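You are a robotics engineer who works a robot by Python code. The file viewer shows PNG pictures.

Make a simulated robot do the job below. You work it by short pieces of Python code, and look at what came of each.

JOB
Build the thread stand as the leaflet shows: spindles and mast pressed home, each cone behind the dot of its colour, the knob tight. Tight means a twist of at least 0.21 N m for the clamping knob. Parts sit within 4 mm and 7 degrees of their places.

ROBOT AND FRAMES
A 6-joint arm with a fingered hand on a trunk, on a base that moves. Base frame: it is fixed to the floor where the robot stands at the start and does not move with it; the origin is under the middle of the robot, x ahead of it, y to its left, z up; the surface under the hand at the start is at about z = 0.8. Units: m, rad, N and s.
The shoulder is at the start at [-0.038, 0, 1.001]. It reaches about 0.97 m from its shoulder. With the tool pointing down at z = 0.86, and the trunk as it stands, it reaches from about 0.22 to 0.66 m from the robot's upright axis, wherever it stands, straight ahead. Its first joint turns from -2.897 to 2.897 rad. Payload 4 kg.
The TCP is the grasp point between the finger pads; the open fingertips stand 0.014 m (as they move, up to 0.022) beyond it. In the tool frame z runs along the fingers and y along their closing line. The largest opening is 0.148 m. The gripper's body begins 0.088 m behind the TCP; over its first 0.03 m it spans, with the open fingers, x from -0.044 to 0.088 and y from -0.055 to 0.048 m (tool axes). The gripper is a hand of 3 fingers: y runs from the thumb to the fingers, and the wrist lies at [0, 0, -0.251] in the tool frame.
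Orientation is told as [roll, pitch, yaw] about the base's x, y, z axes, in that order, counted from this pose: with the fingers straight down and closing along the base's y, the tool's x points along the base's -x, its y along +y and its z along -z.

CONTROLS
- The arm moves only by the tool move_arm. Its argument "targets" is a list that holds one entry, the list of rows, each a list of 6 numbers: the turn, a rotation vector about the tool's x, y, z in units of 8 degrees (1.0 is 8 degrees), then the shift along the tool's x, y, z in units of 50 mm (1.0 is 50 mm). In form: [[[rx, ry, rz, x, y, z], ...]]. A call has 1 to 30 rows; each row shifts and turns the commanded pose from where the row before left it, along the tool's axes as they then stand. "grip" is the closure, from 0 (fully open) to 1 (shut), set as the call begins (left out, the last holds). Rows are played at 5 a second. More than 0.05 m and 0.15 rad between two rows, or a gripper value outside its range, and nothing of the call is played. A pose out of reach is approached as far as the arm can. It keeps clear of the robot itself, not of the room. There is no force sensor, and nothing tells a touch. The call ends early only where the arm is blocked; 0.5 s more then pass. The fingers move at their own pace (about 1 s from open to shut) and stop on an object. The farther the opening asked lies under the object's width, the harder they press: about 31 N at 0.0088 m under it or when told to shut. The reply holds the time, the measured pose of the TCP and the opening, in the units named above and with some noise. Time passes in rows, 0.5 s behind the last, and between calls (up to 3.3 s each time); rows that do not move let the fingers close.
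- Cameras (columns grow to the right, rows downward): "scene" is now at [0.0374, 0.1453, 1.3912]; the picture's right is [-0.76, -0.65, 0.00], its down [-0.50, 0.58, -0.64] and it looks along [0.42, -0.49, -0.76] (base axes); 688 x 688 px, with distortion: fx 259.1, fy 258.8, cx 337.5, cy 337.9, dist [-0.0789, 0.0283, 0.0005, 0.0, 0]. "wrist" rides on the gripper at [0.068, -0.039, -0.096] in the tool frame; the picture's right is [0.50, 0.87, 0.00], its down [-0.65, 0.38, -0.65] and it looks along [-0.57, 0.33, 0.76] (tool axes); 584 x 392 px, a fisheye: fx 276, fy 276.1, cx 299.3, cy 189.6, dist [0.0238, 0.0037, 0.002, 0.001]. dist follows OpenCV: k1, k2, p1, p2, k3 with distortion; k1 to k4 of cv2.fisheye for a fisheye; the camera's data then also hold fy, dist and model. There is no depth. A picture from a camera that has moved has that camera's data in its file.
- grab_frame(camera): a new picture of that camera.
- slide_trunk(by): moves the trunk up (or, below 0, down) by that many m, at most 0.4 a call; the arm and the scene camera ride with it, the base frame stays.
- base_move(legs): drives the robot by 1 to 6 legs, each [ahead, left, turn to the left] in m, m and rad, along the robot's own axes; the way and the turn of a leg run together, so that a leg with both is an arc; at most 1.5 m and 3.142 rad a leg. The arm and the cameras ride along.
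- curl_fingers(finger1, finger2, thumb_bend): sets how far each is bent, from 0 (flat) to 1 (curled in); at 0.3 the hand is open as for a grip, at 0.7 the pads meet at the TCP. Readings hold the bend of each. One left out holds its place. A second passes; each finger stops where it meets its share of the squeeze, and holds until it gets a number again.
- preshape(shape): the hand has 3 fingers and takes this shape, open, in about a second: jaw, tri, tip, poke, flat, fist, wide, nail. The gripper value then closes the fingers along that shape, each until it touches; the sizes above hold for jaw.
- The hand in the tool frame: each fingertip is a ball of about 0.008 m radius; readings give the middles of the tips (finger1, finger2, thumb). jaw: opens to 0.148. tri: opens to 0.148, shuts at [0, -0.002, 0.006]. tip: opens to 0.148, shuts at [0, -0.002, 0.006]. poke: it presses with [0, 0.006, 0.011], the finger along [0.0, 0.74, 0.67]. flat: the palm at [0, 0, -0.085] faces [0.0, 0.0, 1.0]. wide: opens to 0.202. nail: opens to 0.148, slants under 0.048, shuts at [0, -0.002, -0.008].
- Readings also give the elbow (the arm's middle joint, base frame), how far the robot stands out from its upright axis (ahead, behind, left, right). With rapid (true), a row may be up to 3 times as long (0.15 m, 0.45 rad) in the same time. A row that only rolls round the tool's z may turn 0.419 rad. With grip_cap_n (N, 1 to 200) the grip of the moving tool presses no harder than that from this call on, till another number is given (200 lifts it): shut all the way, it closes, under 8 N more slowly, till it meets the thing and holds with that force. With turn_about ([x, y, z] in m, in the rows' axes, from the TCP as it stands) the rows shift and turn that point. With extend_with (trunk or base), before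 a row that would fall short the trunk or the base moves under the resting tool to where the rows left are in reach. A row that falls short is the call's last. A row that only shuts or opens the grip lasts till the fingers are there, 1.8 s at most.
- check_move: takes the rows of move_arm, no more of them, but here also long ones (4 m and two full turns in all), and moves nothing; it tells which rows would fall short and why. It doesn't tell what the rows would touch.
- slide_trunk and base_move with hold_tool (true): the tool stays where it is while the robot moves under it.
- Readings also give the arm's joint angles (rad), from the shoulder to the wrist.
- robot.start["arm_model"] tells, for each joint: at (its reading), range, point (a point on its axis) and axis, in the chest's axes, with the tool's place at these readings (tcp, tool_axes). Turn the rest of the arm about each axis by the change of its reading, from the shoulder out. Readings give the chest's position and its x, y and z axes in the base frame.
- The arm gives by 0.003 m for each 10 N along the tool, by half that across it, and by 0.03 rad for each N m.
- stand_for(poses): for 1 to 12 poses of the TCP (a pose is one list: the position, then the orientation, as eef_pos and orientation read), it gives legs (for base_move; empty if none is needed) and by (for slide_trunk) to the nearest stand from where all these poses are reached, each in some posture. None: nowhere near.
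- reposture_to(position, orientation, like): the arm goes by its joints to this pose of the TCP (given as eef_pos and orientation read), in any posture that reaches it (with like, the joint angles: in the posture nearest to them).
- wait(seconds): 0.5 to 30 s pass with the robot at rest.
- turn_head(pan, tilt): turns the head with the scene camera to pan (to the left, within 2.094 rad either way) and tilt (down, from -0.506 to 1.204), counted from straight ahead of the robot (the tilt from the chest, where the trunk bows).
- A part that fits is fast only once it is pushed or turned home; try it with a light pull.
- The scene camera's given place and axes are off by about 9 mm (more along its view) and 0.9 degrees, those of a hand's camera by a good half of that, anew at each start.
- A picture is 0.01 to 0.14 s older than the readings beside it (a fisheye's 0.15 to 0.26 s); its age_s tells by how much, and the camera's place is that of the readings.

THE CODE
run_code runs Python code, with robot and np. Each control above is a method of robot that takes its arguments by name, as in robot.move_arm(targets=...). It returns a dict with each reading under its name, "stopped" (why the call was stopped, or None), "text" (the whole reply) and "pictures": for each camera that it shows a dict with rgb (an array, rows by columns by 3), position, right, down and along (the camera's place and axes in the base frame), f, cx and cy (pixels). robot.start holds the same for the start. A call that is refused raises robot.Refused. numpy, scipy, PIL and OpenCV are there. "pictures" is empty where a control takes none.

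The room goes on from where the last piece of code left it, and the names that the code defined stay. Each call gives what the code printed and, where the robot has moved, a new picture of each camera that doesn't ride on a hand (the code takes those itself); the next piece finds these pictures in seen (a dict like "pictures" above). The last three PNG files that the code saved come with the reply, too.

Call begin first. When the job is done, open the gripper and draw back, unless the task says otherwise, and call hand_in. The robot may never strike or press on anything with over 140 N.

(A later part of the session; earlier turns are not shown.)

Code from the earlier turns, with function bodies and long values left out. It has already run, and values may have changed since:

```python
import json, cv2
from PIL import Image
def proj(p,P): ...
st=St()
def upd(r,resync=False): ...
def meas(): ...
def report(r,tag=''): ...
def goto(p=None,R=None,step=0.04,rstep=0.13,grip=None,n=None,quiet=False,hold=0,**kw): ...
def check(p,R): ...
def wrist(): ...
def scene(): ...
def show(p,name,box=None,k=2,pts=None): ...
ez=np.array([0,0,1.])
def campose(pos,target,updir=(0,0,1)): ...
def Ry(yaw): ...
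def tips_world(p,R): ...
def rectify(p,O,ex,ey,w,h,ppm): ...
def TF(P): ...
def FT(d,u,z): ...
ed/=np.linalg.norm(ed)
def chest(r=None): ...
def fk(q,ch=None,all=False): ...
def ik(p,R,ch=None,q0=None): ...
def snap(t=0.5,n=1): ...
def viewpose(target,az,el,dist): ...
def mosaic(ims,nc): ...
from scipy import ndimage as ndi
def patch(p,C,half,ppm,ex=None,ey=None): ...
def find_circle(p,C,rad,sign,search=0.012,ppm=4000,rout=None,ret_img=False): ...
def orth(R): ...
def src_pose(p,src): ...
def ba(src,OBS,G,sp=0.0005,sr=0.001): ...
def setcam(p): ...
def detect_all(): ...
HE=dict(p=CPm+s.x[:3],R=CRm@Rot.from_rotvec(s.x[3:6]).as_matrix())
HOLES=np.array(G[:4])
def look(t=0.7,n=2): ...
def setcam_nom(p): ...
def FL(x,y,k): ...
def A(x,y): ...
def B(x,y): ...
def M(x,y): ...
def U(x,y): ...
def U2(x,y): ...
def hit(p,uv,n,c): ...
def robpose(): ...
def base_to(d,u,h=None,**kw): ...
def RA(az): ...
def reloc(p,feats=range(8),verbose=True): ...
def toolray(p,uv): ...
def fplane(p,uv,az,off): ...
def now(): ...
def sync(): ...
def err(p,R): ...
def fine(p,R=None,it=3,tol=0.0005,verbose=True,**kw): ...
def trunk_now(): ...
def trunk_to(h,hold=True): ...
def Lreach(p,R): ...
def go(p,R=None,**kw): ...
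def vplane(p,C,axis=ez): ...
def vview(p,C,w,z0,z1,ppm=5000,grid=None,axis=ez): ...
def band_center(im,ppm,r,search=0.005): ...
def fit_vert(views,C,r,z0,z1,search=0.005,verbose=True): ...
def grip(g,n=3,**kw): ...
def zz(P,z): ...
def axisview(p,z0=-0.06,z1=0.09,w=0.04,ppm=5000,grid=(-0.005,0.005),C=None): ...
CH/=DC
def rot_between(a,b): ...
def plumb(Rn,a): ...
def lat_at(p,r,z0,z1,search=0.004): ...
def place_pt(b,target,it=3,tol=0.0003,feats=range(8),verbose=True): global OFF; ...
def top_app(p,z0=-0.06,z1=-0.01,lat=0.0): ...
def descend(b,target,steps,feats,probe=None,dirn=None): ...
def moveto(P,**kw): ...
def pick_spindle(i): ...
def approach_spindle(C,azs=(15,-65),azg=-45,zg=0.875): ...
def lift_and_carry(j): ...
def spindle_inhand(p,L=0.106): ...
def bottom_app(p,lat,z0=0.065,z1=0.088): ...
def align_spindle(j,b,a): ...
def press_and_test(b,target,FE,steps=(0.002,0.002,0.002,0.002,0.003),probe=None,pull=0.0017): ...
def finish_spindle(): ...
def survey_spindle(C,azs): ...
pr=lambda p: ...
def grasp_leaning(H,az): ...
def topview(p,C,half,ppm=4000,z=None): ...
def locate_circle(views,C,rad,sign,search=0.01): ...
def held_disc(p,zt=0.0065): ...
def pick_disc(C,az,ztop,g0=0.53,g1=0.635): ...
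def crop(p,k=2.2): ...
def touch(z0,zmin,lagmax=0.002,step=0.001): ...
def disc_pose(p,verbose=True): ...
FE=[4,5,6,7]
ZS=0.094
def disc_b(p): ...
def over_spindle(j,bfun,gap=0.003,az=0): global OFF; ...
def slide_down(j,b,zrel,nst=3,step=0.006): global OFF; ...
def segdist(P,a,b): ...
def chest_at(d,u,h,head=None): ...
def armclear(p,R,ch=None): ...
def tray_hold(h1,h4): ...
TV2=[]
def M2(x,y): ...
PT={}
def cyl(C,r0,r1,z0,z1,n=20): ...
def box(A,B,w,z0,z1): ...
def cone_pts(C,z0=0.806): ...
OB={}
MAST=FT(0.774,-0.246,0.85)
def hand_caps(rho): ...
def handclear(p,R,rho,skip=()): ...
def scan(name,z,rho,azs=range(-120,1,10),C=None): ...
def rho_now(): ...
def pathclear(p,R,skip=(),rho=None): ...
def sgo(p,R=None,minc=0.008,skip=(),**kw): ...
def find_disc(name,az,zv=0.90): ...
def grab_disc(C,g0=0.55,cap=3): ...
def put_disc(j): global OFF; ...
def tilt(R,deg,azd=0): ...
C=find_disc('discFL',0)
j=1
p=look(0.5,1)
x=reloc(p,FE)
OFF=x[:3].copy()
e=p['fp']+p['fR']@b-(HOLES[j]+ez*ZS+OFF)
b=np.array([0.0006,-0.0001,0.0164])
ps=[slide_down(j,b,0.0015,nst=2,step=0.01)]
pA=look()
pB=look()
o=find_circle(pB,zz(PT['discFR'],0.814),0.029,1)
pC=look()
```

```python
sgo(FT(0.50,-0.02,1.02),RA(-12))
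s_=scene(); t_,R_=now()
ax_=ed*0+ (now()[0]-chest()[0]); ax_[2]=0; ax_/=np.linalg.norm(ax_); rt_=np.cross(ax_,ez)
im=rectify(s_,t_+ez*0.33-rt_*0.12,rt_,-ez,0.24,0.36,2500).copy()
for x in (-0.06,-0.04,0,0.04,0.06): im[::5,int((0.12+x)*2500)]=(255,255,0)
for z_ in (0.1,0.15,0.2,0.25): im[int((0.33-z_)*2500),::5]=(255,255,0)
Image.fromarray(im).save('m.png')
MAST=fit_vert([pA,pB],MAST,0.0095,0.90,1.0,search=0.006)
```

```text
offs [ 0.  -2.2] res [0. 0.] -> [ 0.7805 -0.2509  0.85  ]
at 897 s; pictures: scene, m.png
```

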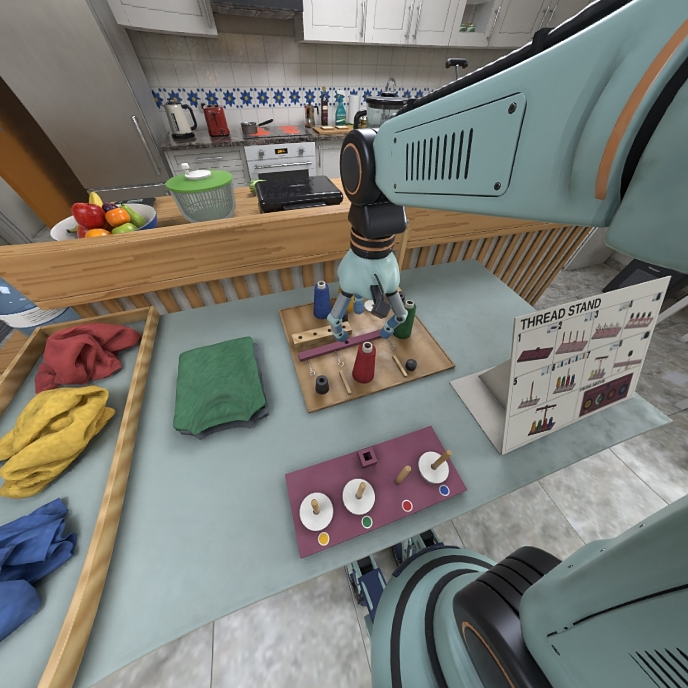

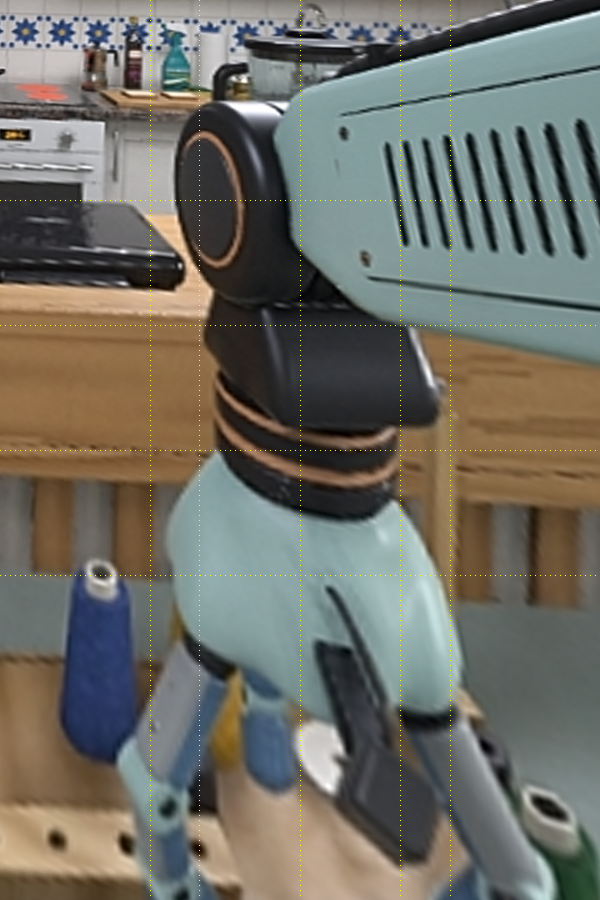

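```python
_hc=hand_caps
def hand_caps(rho): return [(a,b,0.053 if r==0.063 else r) for a,b,r in _hc(rho)]
MAST=FT(0.778,-0.249,0.85); OB['mast']=cyl(MAST,0.010,0.010,0.85,1.07,8); OB['block']=box(MAST-ed*0.019,MAST+ed*0.019,0.038,0.806,0.852)
scan('discFR',0.8205,0.040,range(-24,1,4))
C=PT['discFR']; print([armclear(zz(C,z_),RA(-12))[0] for z_ in (0.8205,0.88)])
grip(0.55,n=2)
sgo(FT(0.70,-0.15,0.96),RA(-10)); sgo(FT(0.715,-0.16,0.88),minc=0.005)
sgo(zz(C,0.87),minc=0.005,step=0.02); p=look()
o=find_circle(p,zz(C,0.814),0.029,1,search=0.01); print(TF(o['P']),o['r'],o['rms']); C=o['P']
show(p['rgb'][::-1,::-1],'w.png',k=1.6)
```

```text
discFR [(-24, 0.0044, 'yellow'), (-20, 0.0084, 'yellow'), (-16, 0.0125, 'yellow'), (-12, 0.0167, 'yellow'), (-8, 0.0194, 'mast'), (-4, 0.0194, 'mast'), (0, 0.0162, 'green')]
['L 0.695 e 0.0000 clear 0.072', 'L 0.706 e 0.0000 clear 0.075']
grip 0.55 open 0.0661 tips [ 35.2  20.9   6.1 -36.5  19.8   6.   -0.3 -40.9   6.3] stop None
[ 0.7503 -0.1718  0.814 ] 0.028624103366081826 9.639041942978488e-05
at 902 s; pictures: scene, w.png
```

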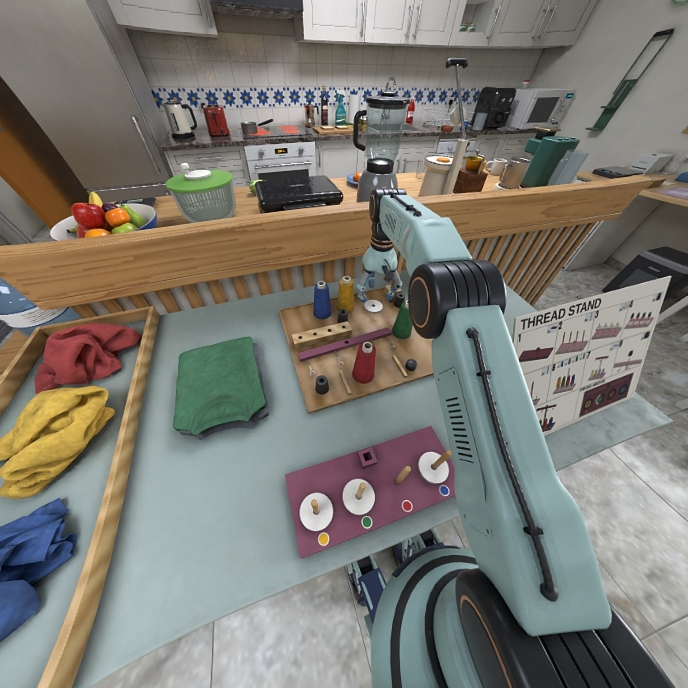

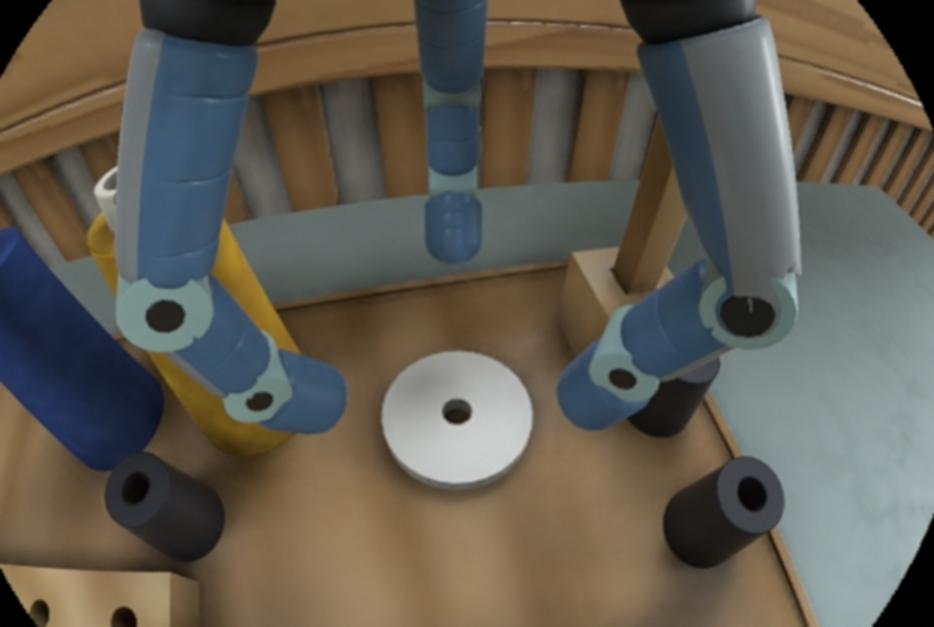

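```python
def disc_pose(p,verbose=True,zt=None):
    if zt is None: zt=p['fp'][2]-0.814 if p['fp'][2]<0.8305 and st.r['opening']>0.06 else 0.008
    for i in range(3):
        c,h,c2,o,q=held_disc(p,zt)
        zt=HE['p'][2]+(zt-HE['p'][2])*0.029/o['r']
    if verbose: print('zt',round(zt*1000,2),'hole',np.round(c*1000,2),round(h['r']*1000,2),'rim',np.round(c2*1000,2),round(o['r']*1000,2),round(o['rms']*1000,2))
    return c
def put_disc(j):
    global OFF
    T=HOLES[j]+ez*ZS; b=np.array([-0.001,0.0005,0.016]); Rn=RA(0)
    go(T+OFF+ez*0.010-Rn@b,Rn,step=0.02,quiet=True)
    p=look(0.5,1); b=disc_b(p)
    assert b[2]<0.019
    for it in range(3):
        x=reloc(p,FE,verbose=False); assert x is not None; OFF=x[:3].copy()
        e=p['fp']+p['fR']@b-(T+OFF+ez*0.003); print(' e',np.round(TF(e)*1000,2))
        if np.linalg.norm(e[:2])<0.0008 and abs(e[2])<0.0015: break
        goto(st.p-e,quiet=True); p=look(0.5,1)
    ps=[p]
    go(st.p-ez*0.008,step=0.002,quiet=True); p=look(0.5,1); c=disc_pose(p); ps.append(p)
    if abs(c[2]-(b[2]-0.008))<0.002:
        go(st.p-ez*0.010,step=0.004,quiet=True); ps.append(look(0.5,1))
        ps.append(slide_down(j,b,0.0015,nst=2,step=0.01))
        grip(0.54,n=4,grip_cap_n=200); ps.append(look(0.5,1))
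        go(st.p+ez*0.115,step=0.025,quiet=True); ps.append(look(0.5,1))
    Image.fromarray(mosaic([crop(x,1.6) for x in ps],3)).save('m.png')
grab_disc(C); del OB['discFR']; print('t',st.r['t'])
go(st.p+ez*0.04,step=0.02,quiet=True)
sgo(FT(0.715,-0.155,0.90),step=0.025,minc=0.003)
sgo(FT(0.69,-0.14,0.97),step=0.03,minc=0.003)
go(FT(0.37,-0.04,0.97),RA(0),step=0.045,quiet=True)
base_to(0.015,-0.03); print('t',st.r['t'])
put_disc(2)
```

```text
grip 0.55 open 0.0661 tips [ 35.2  20.9   6.1 -36.5  19.8   6.   -0.3 -40.9   6.3] stop None
zt 12.66 hole [-1.09  1.8  12.66] 5.63 rim [-1.07  1.84 12.66] 29.0 0.07
zt 8.68 hole [-0.34  0.48  8.68] 5.63 rim [-0.32  0.53  8.68] 29.0 0.08
zt 7.76 hole [-0.7  -0.47  7.76] 5.64 rim [-0.71 -0.44  7.76] 29.0 0.06
lag [-0.8168  1.6225 -0.4232]
0.0516 [[0.0287, 0.0172, 0.0058], [-0.03, 0.017, 0.0059], [-0.0002, -0.0319, 0.0061]]
zt 7.63 hole [-1.58  0.69  7.63] 5.64 rim [-1.61  0.66  7.63] 29.0 0.5
t 911.3
base (array([ 0.0145, -0.0324]), -0.396) stop None t 917.4 tcp [ 0.2741 -0.0188  0.9669]
t 917.4
zt 7.97 hole [-1.59  0.27  7.97] 5.73 rim [-1.64  0.53  7.97] 29.0 0.52
 e [ 0.19 -0.08  6.91]
 e [-0.07 -0.07  0.92]
zt 8.21 hole [-1.92  0.34  8.21] 5.68 rim [-1.95  0.61  8.21] 29.0 0.53
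  e [ 0.3 -0.2 77.4] True
  e [-0.7  0.2 39.3] True
  end e [ 0.9 -0.2  0.9] lag [ 0.4 -1.3  1.1] True
grip 0.54 open 0.067 tips [ 35.5  20.5   5.8 -36.5  21.    6.2   0.2 -41.9   5.3] stop None
at 932 s; pictures: scene, g.png, m.png
```

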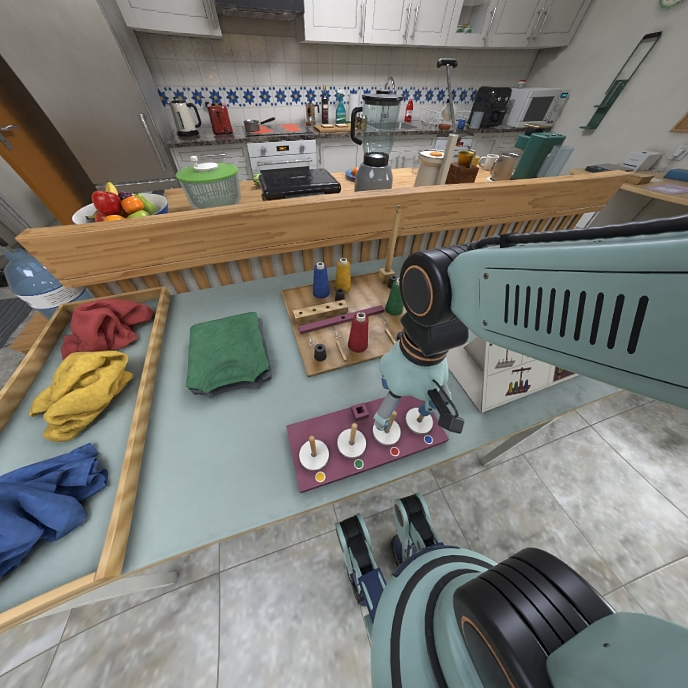

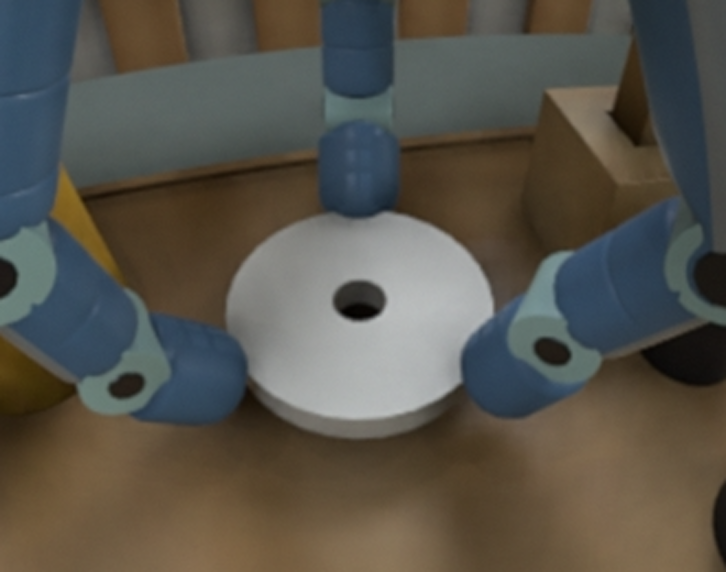

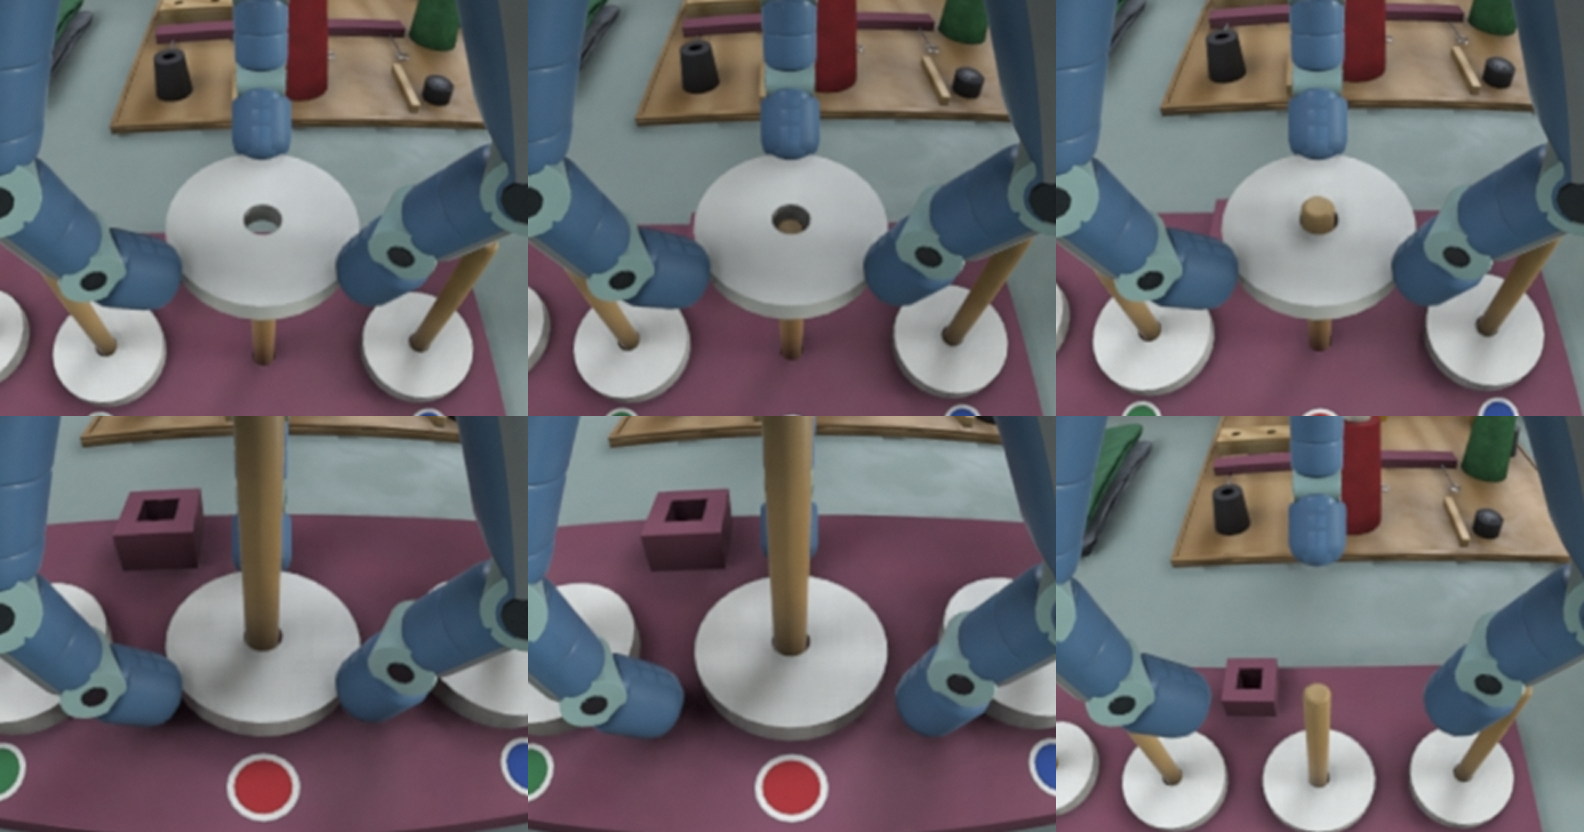

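```python
Fm=np.diag([1.,-1,-1])
def toolcam(p):
    q=dict(p); q['position']=Fm@HE['p']; Rc=Fm@HE['R']; q['right'],q['down'],q['along']=Rc.T; return q
def arc_fit(p,C,rad,sign,a0,span,search=0.003,ppm=5000,free_r=False,chan=None):
    """fit a circle of known radius on the horizontal plane through C, using only directions a0+-span (world angle)"""
    C=np.array(C,float); ang=a0+np.linspace(-span,span,31); rs=np.linspace(-search,search,61)
    img=p['rgb'].astype(np.float32)
    for it in range(3):
        dirs=np.c_[np.cos(ang),np.sin(ang),0*ang]
        P=C+dirs[:,None,:]*(rad+rs)[None,:,None]
        uv=proj(p,P.reshape(-1,3)).astype(np.float32).reshape(len(ang),len(rs),2)
        pr=cv2.remap(img,uv[...,0],uv[...,1],cv2.INTER_CUBIC); pr=ndi.gaussian_filter1d(pr,1.5,axis=1)
        gr=np.linalg.norm(np.gradient(pr,axis=1),axis=2) if sign==0 else -sign*np.gradient(pr.mean(2),axis=1)
        gw=np.clip(gr-0.6*gr.max(1,keepdims=True),0,None)+1e-9; re=(gw*rs).sum(1)/gw.sum(1)
        A=dirs[:,:2] if not free_r else np.c_[dirs[:,:2],np.ones(len(ang))]; ww=np.ones(len(ang))
        for _ in range(6):
            s=np.linalg.lstsq(A*ww[:,None],re*ww,rcond=None)[0]; res=re-A@s; ww=1/np.sqrt(1+(res/0.0002)**2)
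        C[:2]+=s[:2]
        if free_r: rad+=s[2]
    return C,rad,float(np.median(np.abs(res)))
ACAM=np.arctan2(-CH[1],CH[0])
def holder_pose(p,zt,verbose=True):
    q=toolcam(p)
    h=find_circle(q,np.array([0,0,-zt]),0.0056,-1,search=0.004)
    rim,rr,e1=arc_fit(q,h['P'],0.0128,0,0,np.pi,search=0.0015,free_r=True)
    bot,_,e2=arc_fit(q,h['P']-ez*0.036,0.016,-1,ACAM,np.radians(35))
    t,b=Fm@h['P'],Fm@bot
    if verbose: print('top',np.round(t*1000,2),'hole r',round(h['r']*1000,2),'rim',np.round(Fm@rim*1000,2),round(rr*1000,2),'bottom',np.round(b*1000,2),round(e2*1000,2))
    return t,b,rr
def grab_holder(name,az,zg=0.829):
    C=PT[name]; grip(0.73,n=2)
    sgo(zz(C,0.88),RA(az),minc=0.004); fine(zz(C,0.88),it=1,verbose=False)
    p=look(); o=find_circle(p,zz(C,0.8425),0.0056,-1,search=0.006); print(TF(o['P']),o['rms'],o['r']); C=o['P']
    P=zz(C,zg+0.006); moveto(P,step=0.012); fine(P,it=1,verbose=False)
    p0=look(); zt=p0['fp'][2]-0.8425; t,b,rr=holder_pose(p0,zt)
    e=p0['fR']@np.r_[t[:2],0]
    if np.linalg.norm(e)>0.0012: goto(st.p+e,quiet=True); p0=look(); holder_pose(p0,zt)
    grip(1.0,n=6,grip_cap_n=5); p1=look(); holder_pose(p1,zt)
    go(st.p+ez*0.015,step=0.005,quiet=True); p2=look(); print(st.r['opening'],st.r['fingertips']); holder_pose(p2,zt)
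    Image.fromarray(mosaic([crop(x,1.6) for x in (p,p0,p1,p2)],2)).save('g.png'); OB.pop(name,None)
    return zt
sgo(FT(0.42,0.06,0.97),RA(0))
scan('hFL',0.835,0.027,range(-40,41,20))
zt=grab_holder('hFL',0)
```

```text
hFL [(-40, 0.0176, 'rim'), (-20, 0.0178, 'rim'), (0, 0.0197, 'rim'), (20, 0.0215, 'rim'), (40, 0.018, 'rim')]
grip 0.73 open 0.041 tips [ 23.8  14.8   4.4 -23.5  14.    5.2  -0.9 -28.1   5.8] stop None
[0.5131 0.0589 0.8425] 6.983019308689828e-05 0.005937556364623281
top [ 0.59  0.51 -7.31] hole r 5.88 rim [ 0.39  0.78 -7.31] 13.23 bottom [ 0.99  0.48 28.69] 0.03
grip 1.0 open 0.026 tips [ 18.8  10.6   6.  -17.1   9.3   5.5  -0.6 -20.5   5.9] stop None
top [ 1.11 -0.22 -7.31] hole r 5.93 rim [ 0.98 -0.09 -7.31] 13.31 bottom [ 1.79 -0.36 28.69] 0.05
0.026 [[0.0192, 0.0104, 0.0054], [-0.0173, 0.0101, 0.0063], [-0.0001, -0.0202, 0.0054]]
top [ 1.43 -0.06 -7.31] hole r 5.89 rim [ 1.4   0.07 -7.31] 13.25 bottom [ 1.84 -0.26 28.69] 0.06
at 944 s; pictures: scene, g.png
```

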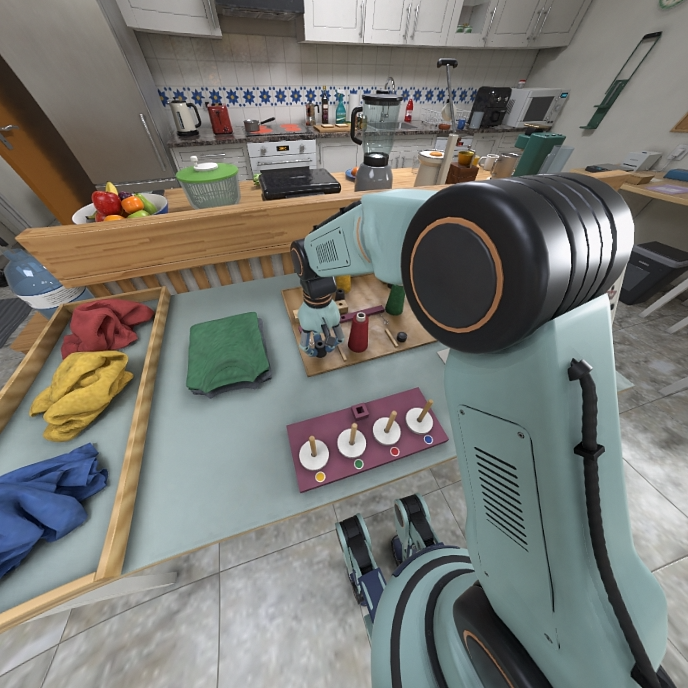

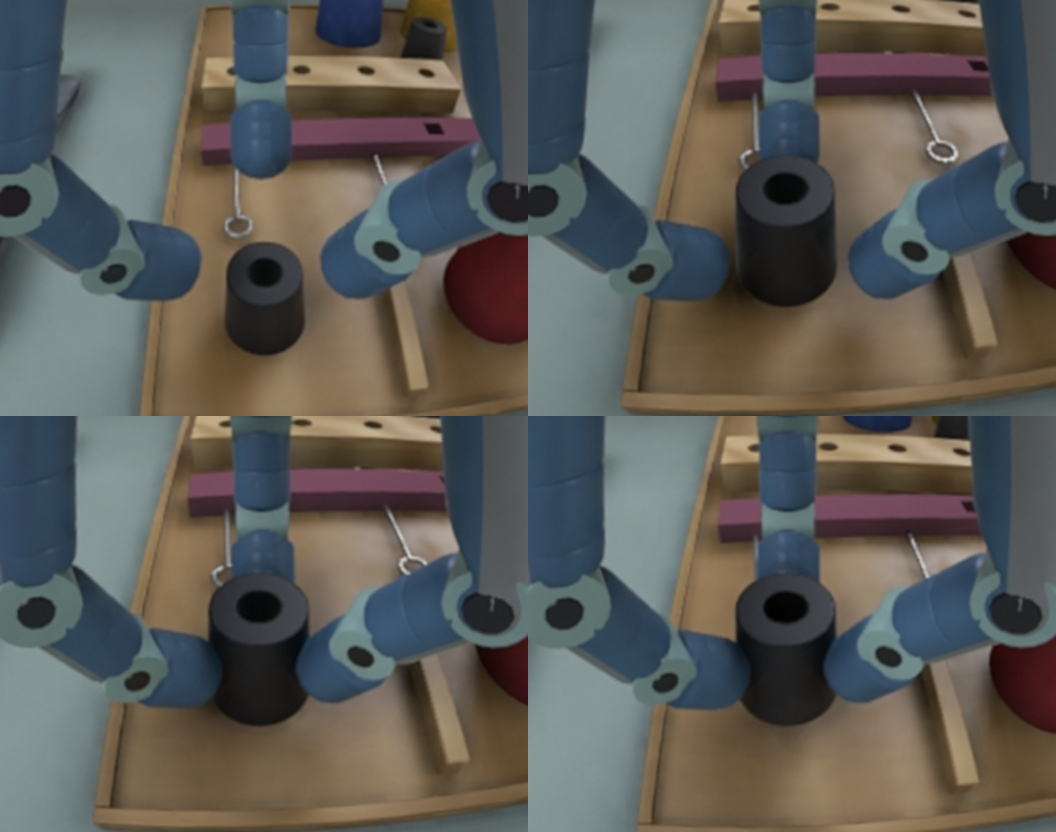

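```python
def put_holder(j,zt):
    global OFF
    T=HOLES[j]+ez*ZS; Rn=RA(0); b=np.array([0,0,zt+0.036])
    go(zz(T+OFF,0.985),Rn,quiet=True)
    go(T+OFF+ez*0.010-Rn@b,Rn,step=0.02,quiet=True)
    p=look(); t,b,rr=holder_pose(p,zt); b=b-CH*0.0004
    assert abs(rr-0.01325)<0.0006 and np.linalg.norm((t-b)[:2])<0.0025
    for it in range(3):
        x=reloc(p,FE,verbose=False); assert x is not None; OFF=x[:3].copy()
        e=p['fp']+p['fR']@b-(T+OFF+ez*0.003); print(' e',np.round(TF(e)*1000,2))
        if np.linalg.norm(e[:2])<0.0008 and abs(e[2])<0.0015: break
        goto(st.p-e,quiet=True); p=look(0.5,1)
    ps=[p]
    go(st.p-ez*0.008,step=0.002,quiet=True); p=look(0.5,1); t2,b2,rr=holder_pose(p,zt); ps.append(p)
    if np.linalg.norm(t2-t)<0.0015:
        go(st.p-ez*0.010,step=0.004,quiet=True); ps.append(look(0.5,1))
        ps.append(slide_down(j,b,0.009,nst=3,step=0.008))
        grip(0.70,n=4,grip_cap_n=200); ps.append(look(0.5,1))
        go(st.p+ez*0.095,step=0.025,quiet=True); ps.append(look(0.5,1))
    Image.fromarray(mosaic([crop(x,1.6) for x in ps],3)).save('m.png')
go(zz(st.p,0.92),step=0.03,quiet=True); go(FT(0.42,0.10,0.985),quiet=True)
put_holder(0,zt)
```

```text
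top [ 1.42 -0.09 -7.31] hole r 5.8 rim [ 1.39  0.04 -7.31] 13.23 bottom [ 1.98 -0.08 28.69] 0.04
 e [-1.46  0.98  6.73]
 e [-0.18 -0.45  0.13]
top [ 1.41 -0.08 -7.31] hole r 5.8 rim [ 1.45  0.02 -7.31] 13.26 bottom [ 2.02 -0.09 28.69] 0.05
  e [-0.1 -0.1 70.3] True
  e [ 0.1 -1.3 47. ] True
  e [-0.5 -0.9 23.7] True
  end e [-0.8  0.2  0.4] lag [-0.3 -0.1  0.8] True
grip 0.7 open 0.0449 tips [ 26.2  15.6   5.7 -26.1  15.3   6.    0.1 -30.1   6.6] stop None
at 962 s; pictures: scene, m.png
```

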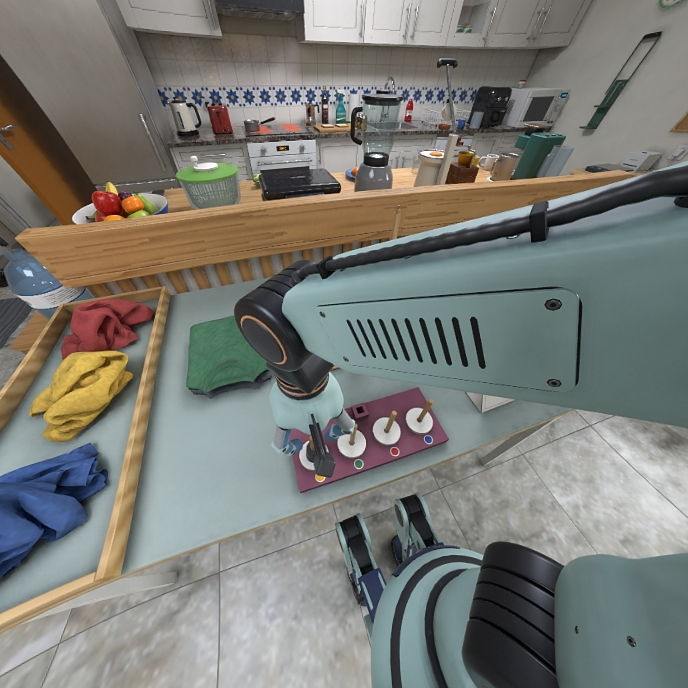

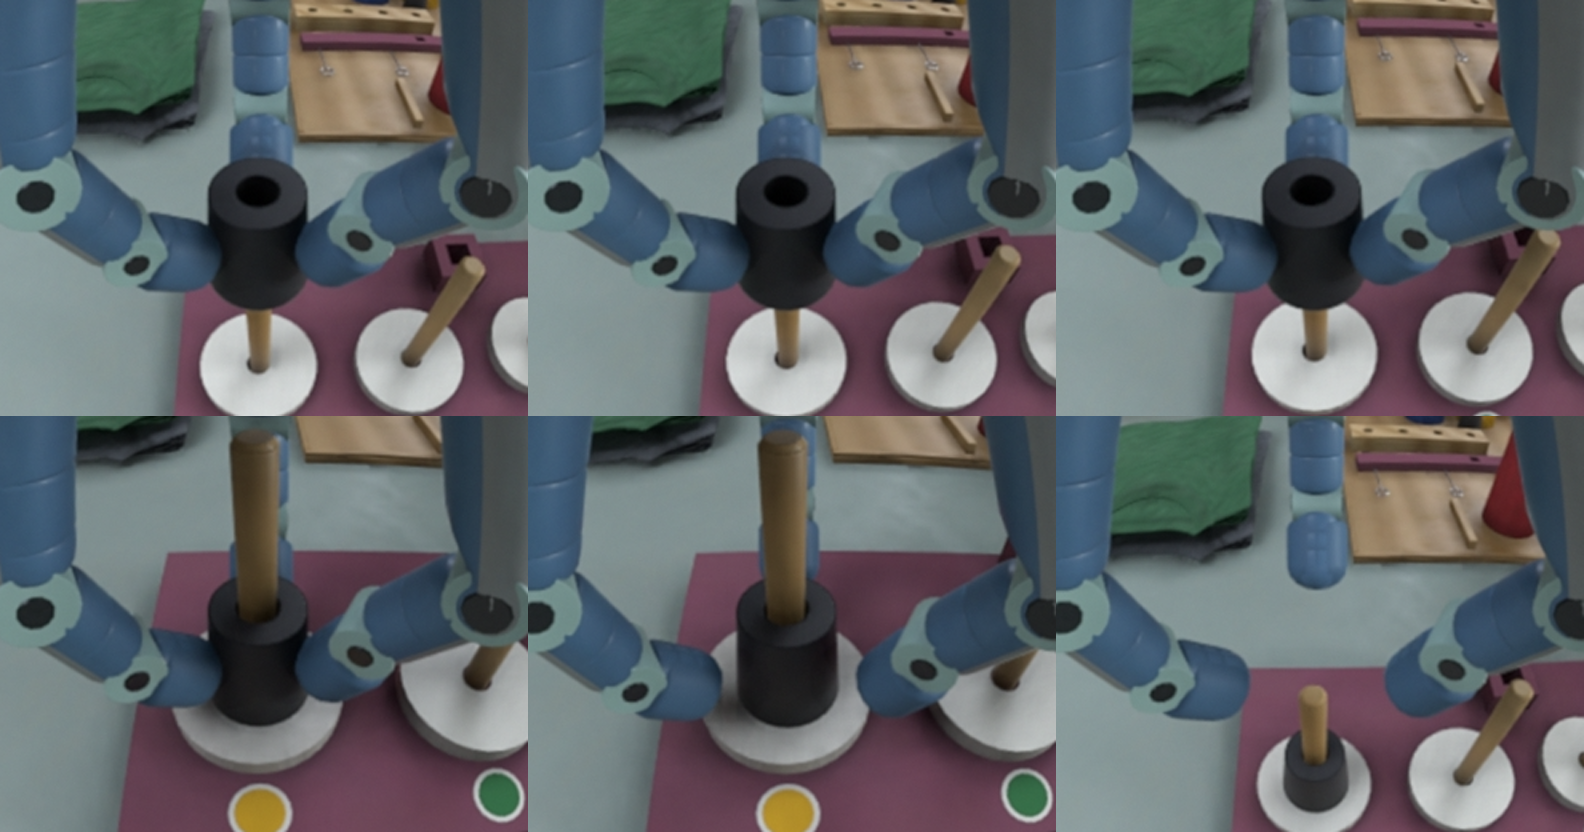

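```python
grip(0.3,n=1)
sgo(FT(0.30,0.10,1.02),RA(0))
base_to(0.0,0.15)
go(FT(0.27,0.32,1.08),RA(0),quiet=True); p=look()
Image.fromarray(topview(p,FT(0.38,0.34,0.80),0.22,ppm=2200)).save('t.png')
for k in ('hM','hR2','hR1'):
    scan(k,0.835,0.027,range(-120,1,15))
```

```text
grip 0.3 open 0.1025 tips [ 50.3  30.    6.2 -51.3  28.9   6.8  -0.1 -59.9   6.1] stop None
base (array([-0.0012,  0.1502]), -0.402) stop None t 966.5 tcp [0.286  0.2818 1.0202]
hM [(-120, -0.0061, 'yellow'), (-105, -0.0022, 'rack'), (-90, -0.0105, 'blue'), (-75, -0.012, 'blue'), (-60, -0.0092, 'blue'), (-45, -0.0109, 'yellow'), (-30, -0.0089, 'yellow'), (-15, -0.0103, 'yellow'), (0, -0.0061, 'yellow')]
hR2 [(-120, -0.0079, 'hR1'), (-105, -0.0097, 'green'), (-90, -0.0091, 'green'), (-75, -0.0035, 'green'), (-60, 0.0013, 'green'), (-45, -0.0079, 'green'), (-30, -0.0073, 'green'), (-15, -0.0053, 'hR1'), (0, -0.0079, 'hR1')]
hR1 [(-120, -0.0251, 'mast'), (-105, -0.0251, 'mast'), (-90, -0.0251, 'mast'), (-75, -0.0251, 'mast'), (-60, -0.0251, 'mast'), (-45, -0.0251, 'mast'), (-30, -0.0251, 'mast'), (-15, -0.0251, 'mast'), (0, -0.0251, 'mast')]
at 968 s; pictures: scene, t.png
```

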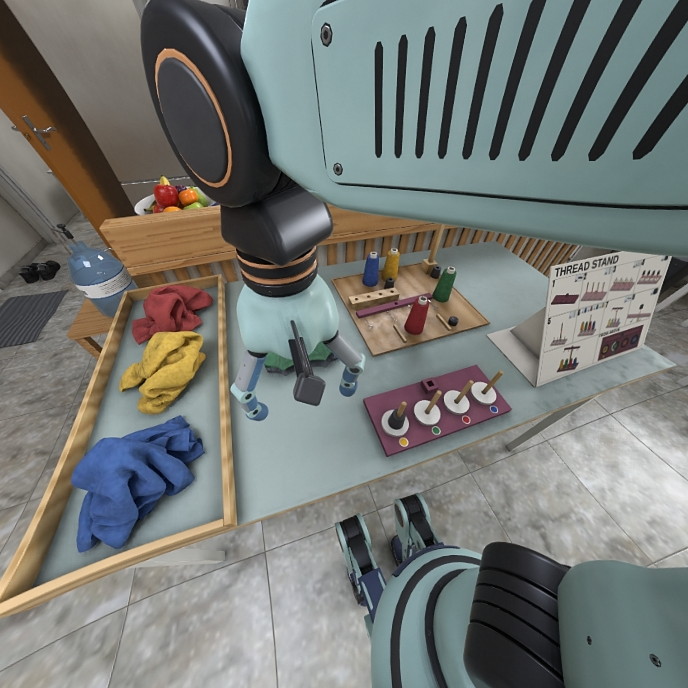

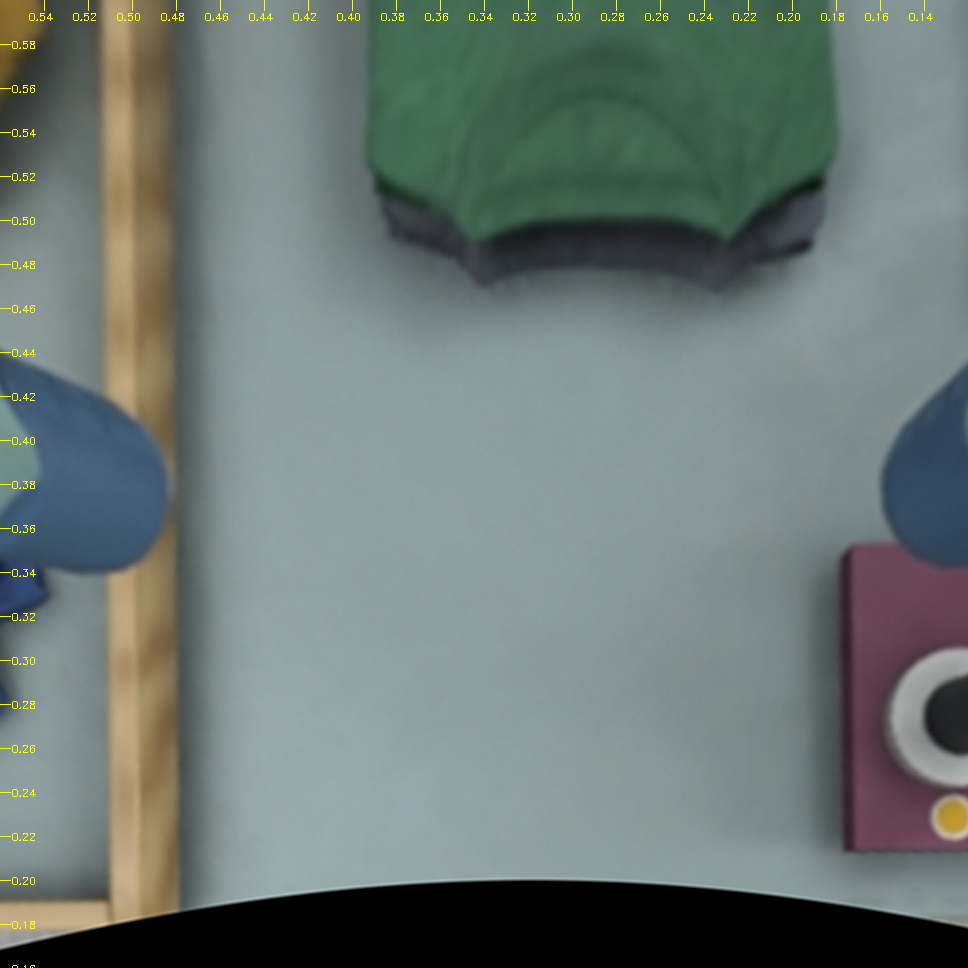

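```python
HELD=[]
def hand_caps(rho): return [(a,b,0.053 if r==0.063 else r) for a,b,r in _hc(rho)]+HELD
OB['spindles']=np.vstack([OB['spindles']]+[cyl(HOLES[k],0.029,0.029,0.82,0.824) for k in range(4)]+[cyl(HOLES[k],0.016,0.013,0.824,0.86) for k in range(4)])
def cone_top(p,C,z):
    o=find_circle(p,zz(C,z),0.0078,-1,search=0.007)
    rim,rr,e=arc_fit(p,o['P'],0.0108,1,0,np.pi,search=0.0015,free_r=True)
    print('  neck',TF(o['P']),round(o['r']*1000,2),round(o['rms']*1000,2),'rim',TF(rim),round(rr*1000,2)); return o['P']
def grab_cone(name,R,z0=0.806,hg=0.084,g0=0.62,cap=8):
    global HELD
    C=PT[name]; zt=z0+0.112; grip(g0,n=2)
    Pv=zz(C,zt+0.022)-R[:,2]*0.006
    sgo(Pv-R[:,2]*0.012,R,minc=0.004); p=look(); C=cone_top(p,C,zt)
    P=zz(C,z0+hg)-R[:,2]*0.006
    c=pathclear(P,R,skip=(name,)); assert c[0]>0.003,c
    moveto(P,step=0.012); fine(P,it=1,verbose=False)
    p0=look(); C2=cone_top(p0,C,zt)
    grip(1.0,n=6,grip_cap_n=cap); p1=look(0.5,1); zg=p1['fp'][2]
    go(st.p+ez*0.012,step=0.004,quiet=True); p2=look(0.5,1); C3=cone_top(p2,C,zt+p2['fp'][2]-zg); print(st.r['opening'],st.r['fingertips'])
    Image.fromarray(mosaic([cv2.resize(x['rgb'][::-1,::-1][0:330,120:450],None,fx=1.3,fy=1.3,interpolation=cv2.INTER_CUBIC) for x in (p,p0,p1,p2)],4)).save('g.png'); OB.pop(name,None)
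    dn=R.T@(-ez); HELD=[(ez*0.006+dn*0.0,ez*0.006+dn*(hg-0.02),0.027),(ez*0.006+dn*(hg-0.012),ez*0.006+dn*(hg-0.0119),0.012)]
    assert 0.03<st.r['opening']<0.045
    return zg-z0
go(FT(0.38,0.2,1.02),RA(0),quiet=True)
base_to(0.02,-0.02); base_to(0.118,-0.03)
for k in ('blue','yellow'):
    print(k,[(az,)+handclear(zz(PT[k],0.896),tilt(RA(az),4),0.035,(k,)) for az in range(-60,61,15)],[armclear(zz(PT[k],z_),tilt(RA(0),4))[0] for z_ in (0.896,0.96)])
sgo(FT(0.66,0.0,0.99),tilt(RA(0),4))
hgt=grab_cone('blue',tilt(RA(0),4))
```

```text
base (array([ 0.0224, -0.0165]), -0.395) stop None t 971.6 tcp [0.4004 0.0346 1.0197]
base (array([ 0.1164, -0.025 ]), -0.4) stop None t 973.0 tcp [0.4955 0.0193 1.0199]
blue [(-60, 0.0095, 'yellow'), (-45, 0.0217, 'yellow'), (-30, 0.0335, 'yellow'), (-15, 0.0258, 'yellow'), (0, 0.0136, 'yellow'), (15, 0.0032, 'yellow'), (30, -0.0027, 'yellow'), (45, 0.0003, 'yellow'), (60, 0.0095, 'yellow')] ['L 0.696 e 0.0000 clear 0.085', 'L 0.715 e 0.0000 clear 0.081']
yellow [(-60, 0.0129, 'blue'), (-45, 0.0025, 'blue'), (-30, -0.003, 'blue'), (-15, 0.0006, 'blue'), (0, 0.01, 'blue'), (15, 0.0223, 'blue'), (30, 0.0333, 'blue'), (45, 0.0253, 'blue'), (60, 0.0129, 'blue')] ['L 0.701 e 0.0000 clear 0.083', 'L 0.720 e 0.0000 clear 0.075']
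grip 0.62 open 0.0562 tips [ 31.   18.5   5.3 -30.7  18.8   6.1   0.1 -35.8   6.1] stop None
  neck [ 0.7708 -0.0105  0.918 ] 7.48 0.07 rim [ 0.7707 -0.0105  0.918 ] 10.47
  neck [ 0.7714 -0.011   0.918 ] 7.62 0.05 rim [ 0.7714 -0.011   0.918 ] 10.56
grip 1.0 open 0.0367 tips [ 21.8  12.1   6.1 -21.9  12.2   6.1   0.7 -26.3   5.8] stop None
  neck [ 0.7683 -0.0095  0.9304] 7.54 0.05 rim [ 0.7683 -0.0096  0.9304] 10.44
0.0367 [[0.0218, 0.0121, 0.0061], [-0.0219, 0.0122, 0.0061], [0.0007, -0.0263, 0.0058]]
at 986 s; pictures: scene, g.png
```

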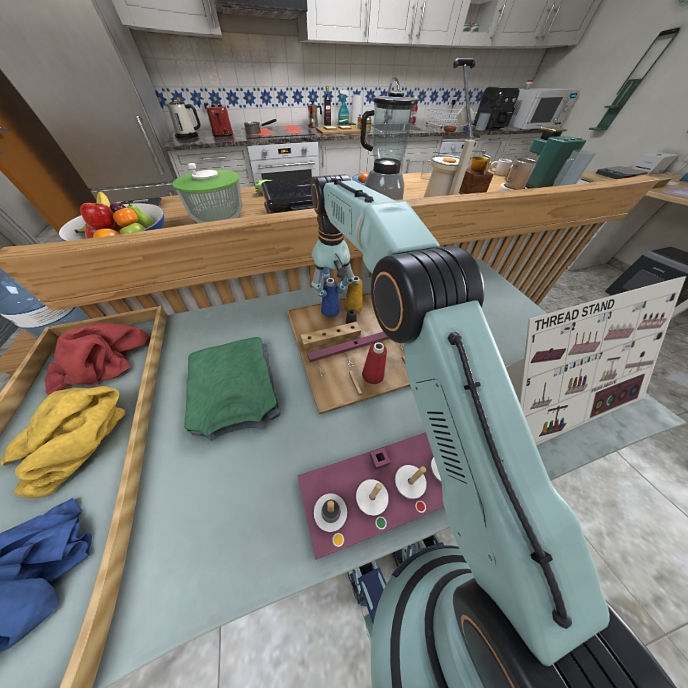

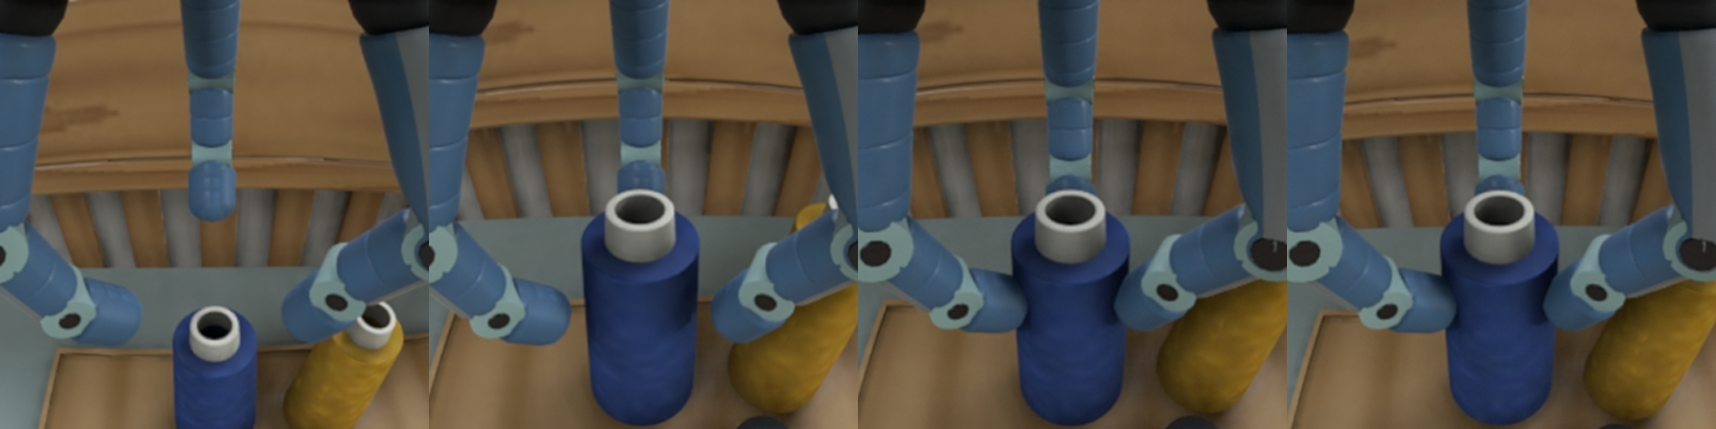

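```python
def cone_pose(p,hgt,verbose=True):
    """world top and bottom centres of the held cone; hgt = TCP height over the cone's foot"""
    zb=p['fp'][2]-hgt; C=p['fp']+p['fR'][:,2]*0.006
    o=find_circle(p,zz(C,zb+0.112),0.0076,-1,search=0.007)
    v=p['position']-C; a0=np.arctan2(v[1],v[0])
    B,_,e=arc_fit(p,zz(C,zb),0.027,0,a0,np.radians(50),search=0.005)
    if verbose: print('  cone top-tcp',np.round(TF(o['P']-C)[:2]*1000,1),'r',round(o['r']*1000,2),'foot-tcp',np.round(TF(B-C)[:2]*1000,1),'fit',round(e*1000,2))
    return o['P'],B,e
def set_cone(name,spot,hgt,z0=0.80):
    global HELD
    sgo(zz(spot,1.03)); sgo(zz(spot,z0+hgt+0.012),step=0.025,minc=0.004)
    p=look(); T,B,e=cone_pose(p,hgt); ax=(T-B)/np.linalg.norm(T-B); lean=np.degrees(np.arccos(ax[2])); print('  lean',round(lean,1))
    if 1.5<lean<8 and e<0.0004:
        go(st.p,rot_between(ax,ez)@st.R,quiet=True); p=look(); T,B,e=cone_pose(p,hgt)
    moveto(zz(now()[0],z0+hgt-0.0005),step=0.003); p1=look(0.5,1); print('  lag',round((p1['fp']-st.p)[2]*1000,1))
    grip(0.6,n=3); p2=look(); C=cone_top(p2,p2['fp']+p2['fR'][:,2]*0.006,z0+0.112)
    go(st.p+ez*0.06,step=0.015,quiet=True); p3=look(0.5,1); HELD=[]
    PT[name]=C; OB[name]=cone_pts(C,z0)
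    Image.fromarray(mosaic([cv2.resize(x['rgb'][::-1,::-1][0:392,120:450],None,fx=1.2,fy=1.2,interpolation=cv2.INTER_CUBIC) for x in (p,p1,p2,p3)],4)).save('m.png')
cone_pose(look(),hgt)
sgo(FT(0.76,0.02,0.935),step=0.02,minc=0.002)
sgo(FT(0.66,0.06,0.98),step=0.03); sgo(FT(0.48,0.09,1.03))
base_to(0.0,0.22)
set_cone('blue',FT(0.24,0.425,0),hgt)
```

```text
cone top-tcp [-2.8 -0.4] r 7.54 foot-tcp [-1.4 -0.2] fit 0.05
base (array([-0.001 ,  0.2144]), -0.394) stop None t 992.9 tcp [0.3629 0.3323 1.0311]
  cone top-tcp [-2.4  0.3] r 7.39 foot-tcp [-2.2 -0. ] fit 0.05
  lean 0.2
  lag -2.2
grip 0.6 open 0.0594 tips [ 32.4  19.3   5.4 -33.2  18.5   5.9   0.8 -37.4   6.2] stop None
  neck [0.2368 0.424  0.912 ] 7.47 0.06 rim [0.2365 0.4237 0.912 ] 10.62
at 1003 s; pictures: scene, m.png
```

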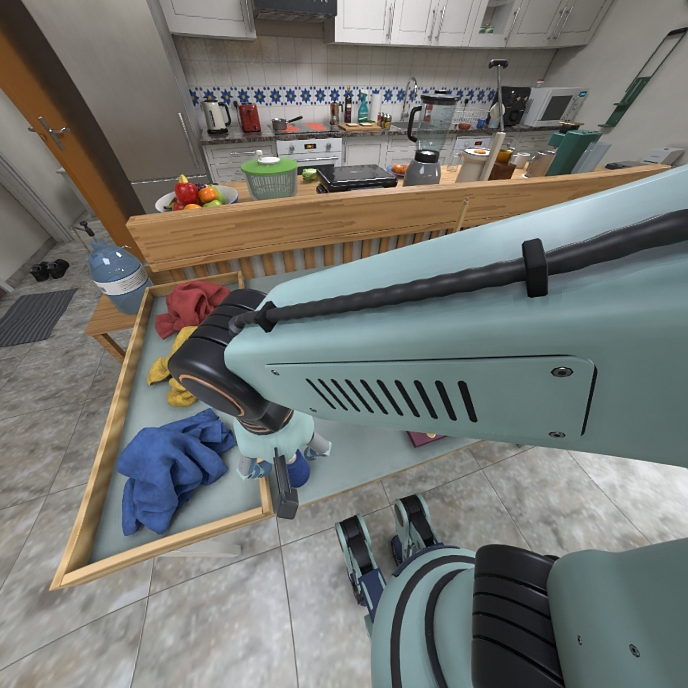

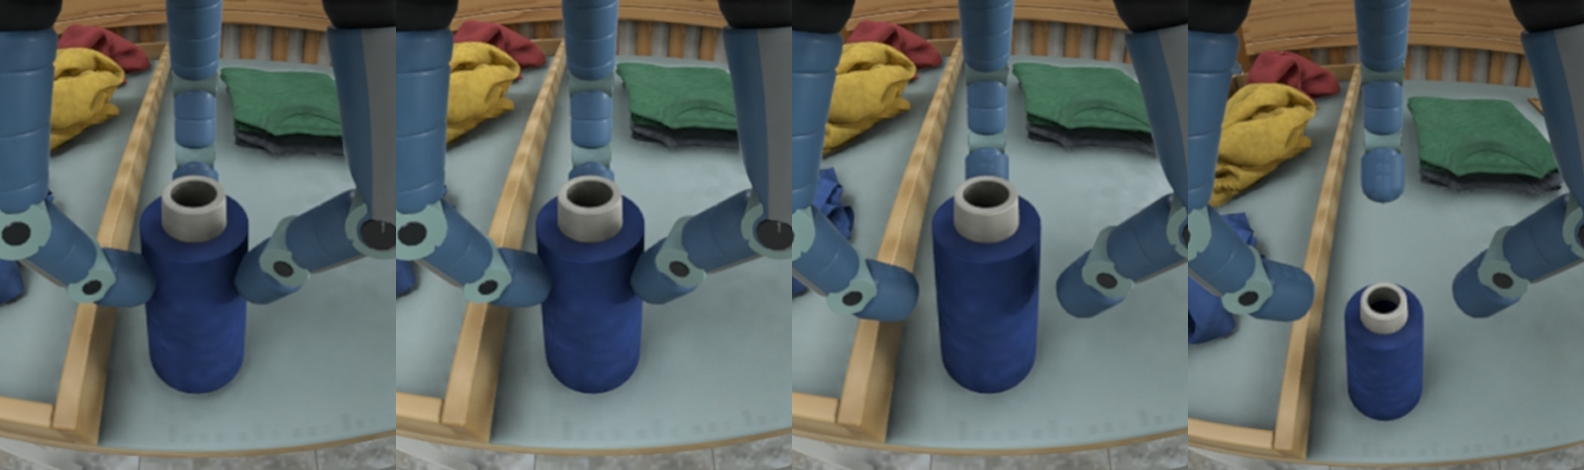

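```python
print(PT); print(list(OB.keys())); print(HELD if not hasattr(HELD,'shape') else HELD.shape)
print(TF(st.p), st.r.keys())
```

```text
{'discNR': array([ 0.4144, -0.4456,  0.814 ]), 'discFL': array([ 0.6994, -0.226 ,  0.814 ]), 'discFR': array([ 0.6261, -0.4484,  0.814 ]), 'red': array([ 0.4642, -0.2497,  0.9204]), 'green': array([ 0.499 , -0.4377,  0.9184]), 'blue': array([0.3825, 0.2993, 0.912 ]), 'yellow': array([ 0.6813, -0.379 ,  0.9191]), 'hFL': array([ 0.4949, -0.1433,  0.843 ]), 'hM': array([ 0.6418, -0.3335,  0.8431]), 'hR1': array([ 0.584 , -0.5234,  0.8441]), 'hR2': array([ 0.5337, -0.4997,  0.8431]), 'knob': array([ 0.4025, -0.36  ,  0.8239]), 'barhole': array([ 0.5623, -0.2794,  0.8197]), 'barL': array([ 0.6045, -0.1525,  0.8179]), 'barR': array([ 0.5197, -0.4066,  0.817 ]), 'h1': array([ 0.6504, -0.1877,  0.8273]), 'h4': array([ 0.6063, -0.3061,  0.8263]), 'mastbase': array([ 0.6117, -0.5248,  0.8546]), 'mastsh': array([ 0.6218, -0.5295,  1.0514]), 'blockNL': array([ 0.6125, -0.5026,  0.8539]), 'blockNR': array([ 0.5891, -0.5306,  0.8643]), 'blockFL': array([ 0.6469, -0.5141,  0.8474])}
['red', 'green', 'yellow', 'hM', 'hR1', 'hR2', 'knob', 'bar', 'rack', 'mast', 'block', 'leaflet', 'rim', 'spindles', 'blue']
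[]
[0.24   0.425  0.9525] dict_keys(['stopped', 'text', 't', 'eef_pos', 'orientation', 'opening', 'shape', 'bend', 'fingertips', 'joint angles', 'elbow', 'trunk travel left (down, up)', 'robot x, y, heading', 'stands out', 'chest position', 'chest axes', 'head pan, tilt', 'pictures'])
at 1003 s; pictures: none, as the robot has not moved
```

```python
print(OFF, [TF(h) for h in HOLES] if len(HOLES[0])==3 else HOLES)
```

```text
[0.0014 0.0003 0.0001] [array([0.2673, 0.1346, 0.8161]), array([0.2683, 0.0566, 0.8161]), array([ 0.2693, -0.0214,  0.8161]), array([ 0.2704, -0.0993,  0.8161])]
at 1003 s; pictures: none, as the robot has not moved
```

```python
s=scene(); Image.fromarray(s['rgb']).save('s.png')
```

```text
at 1003 s; pictures: s.png
```

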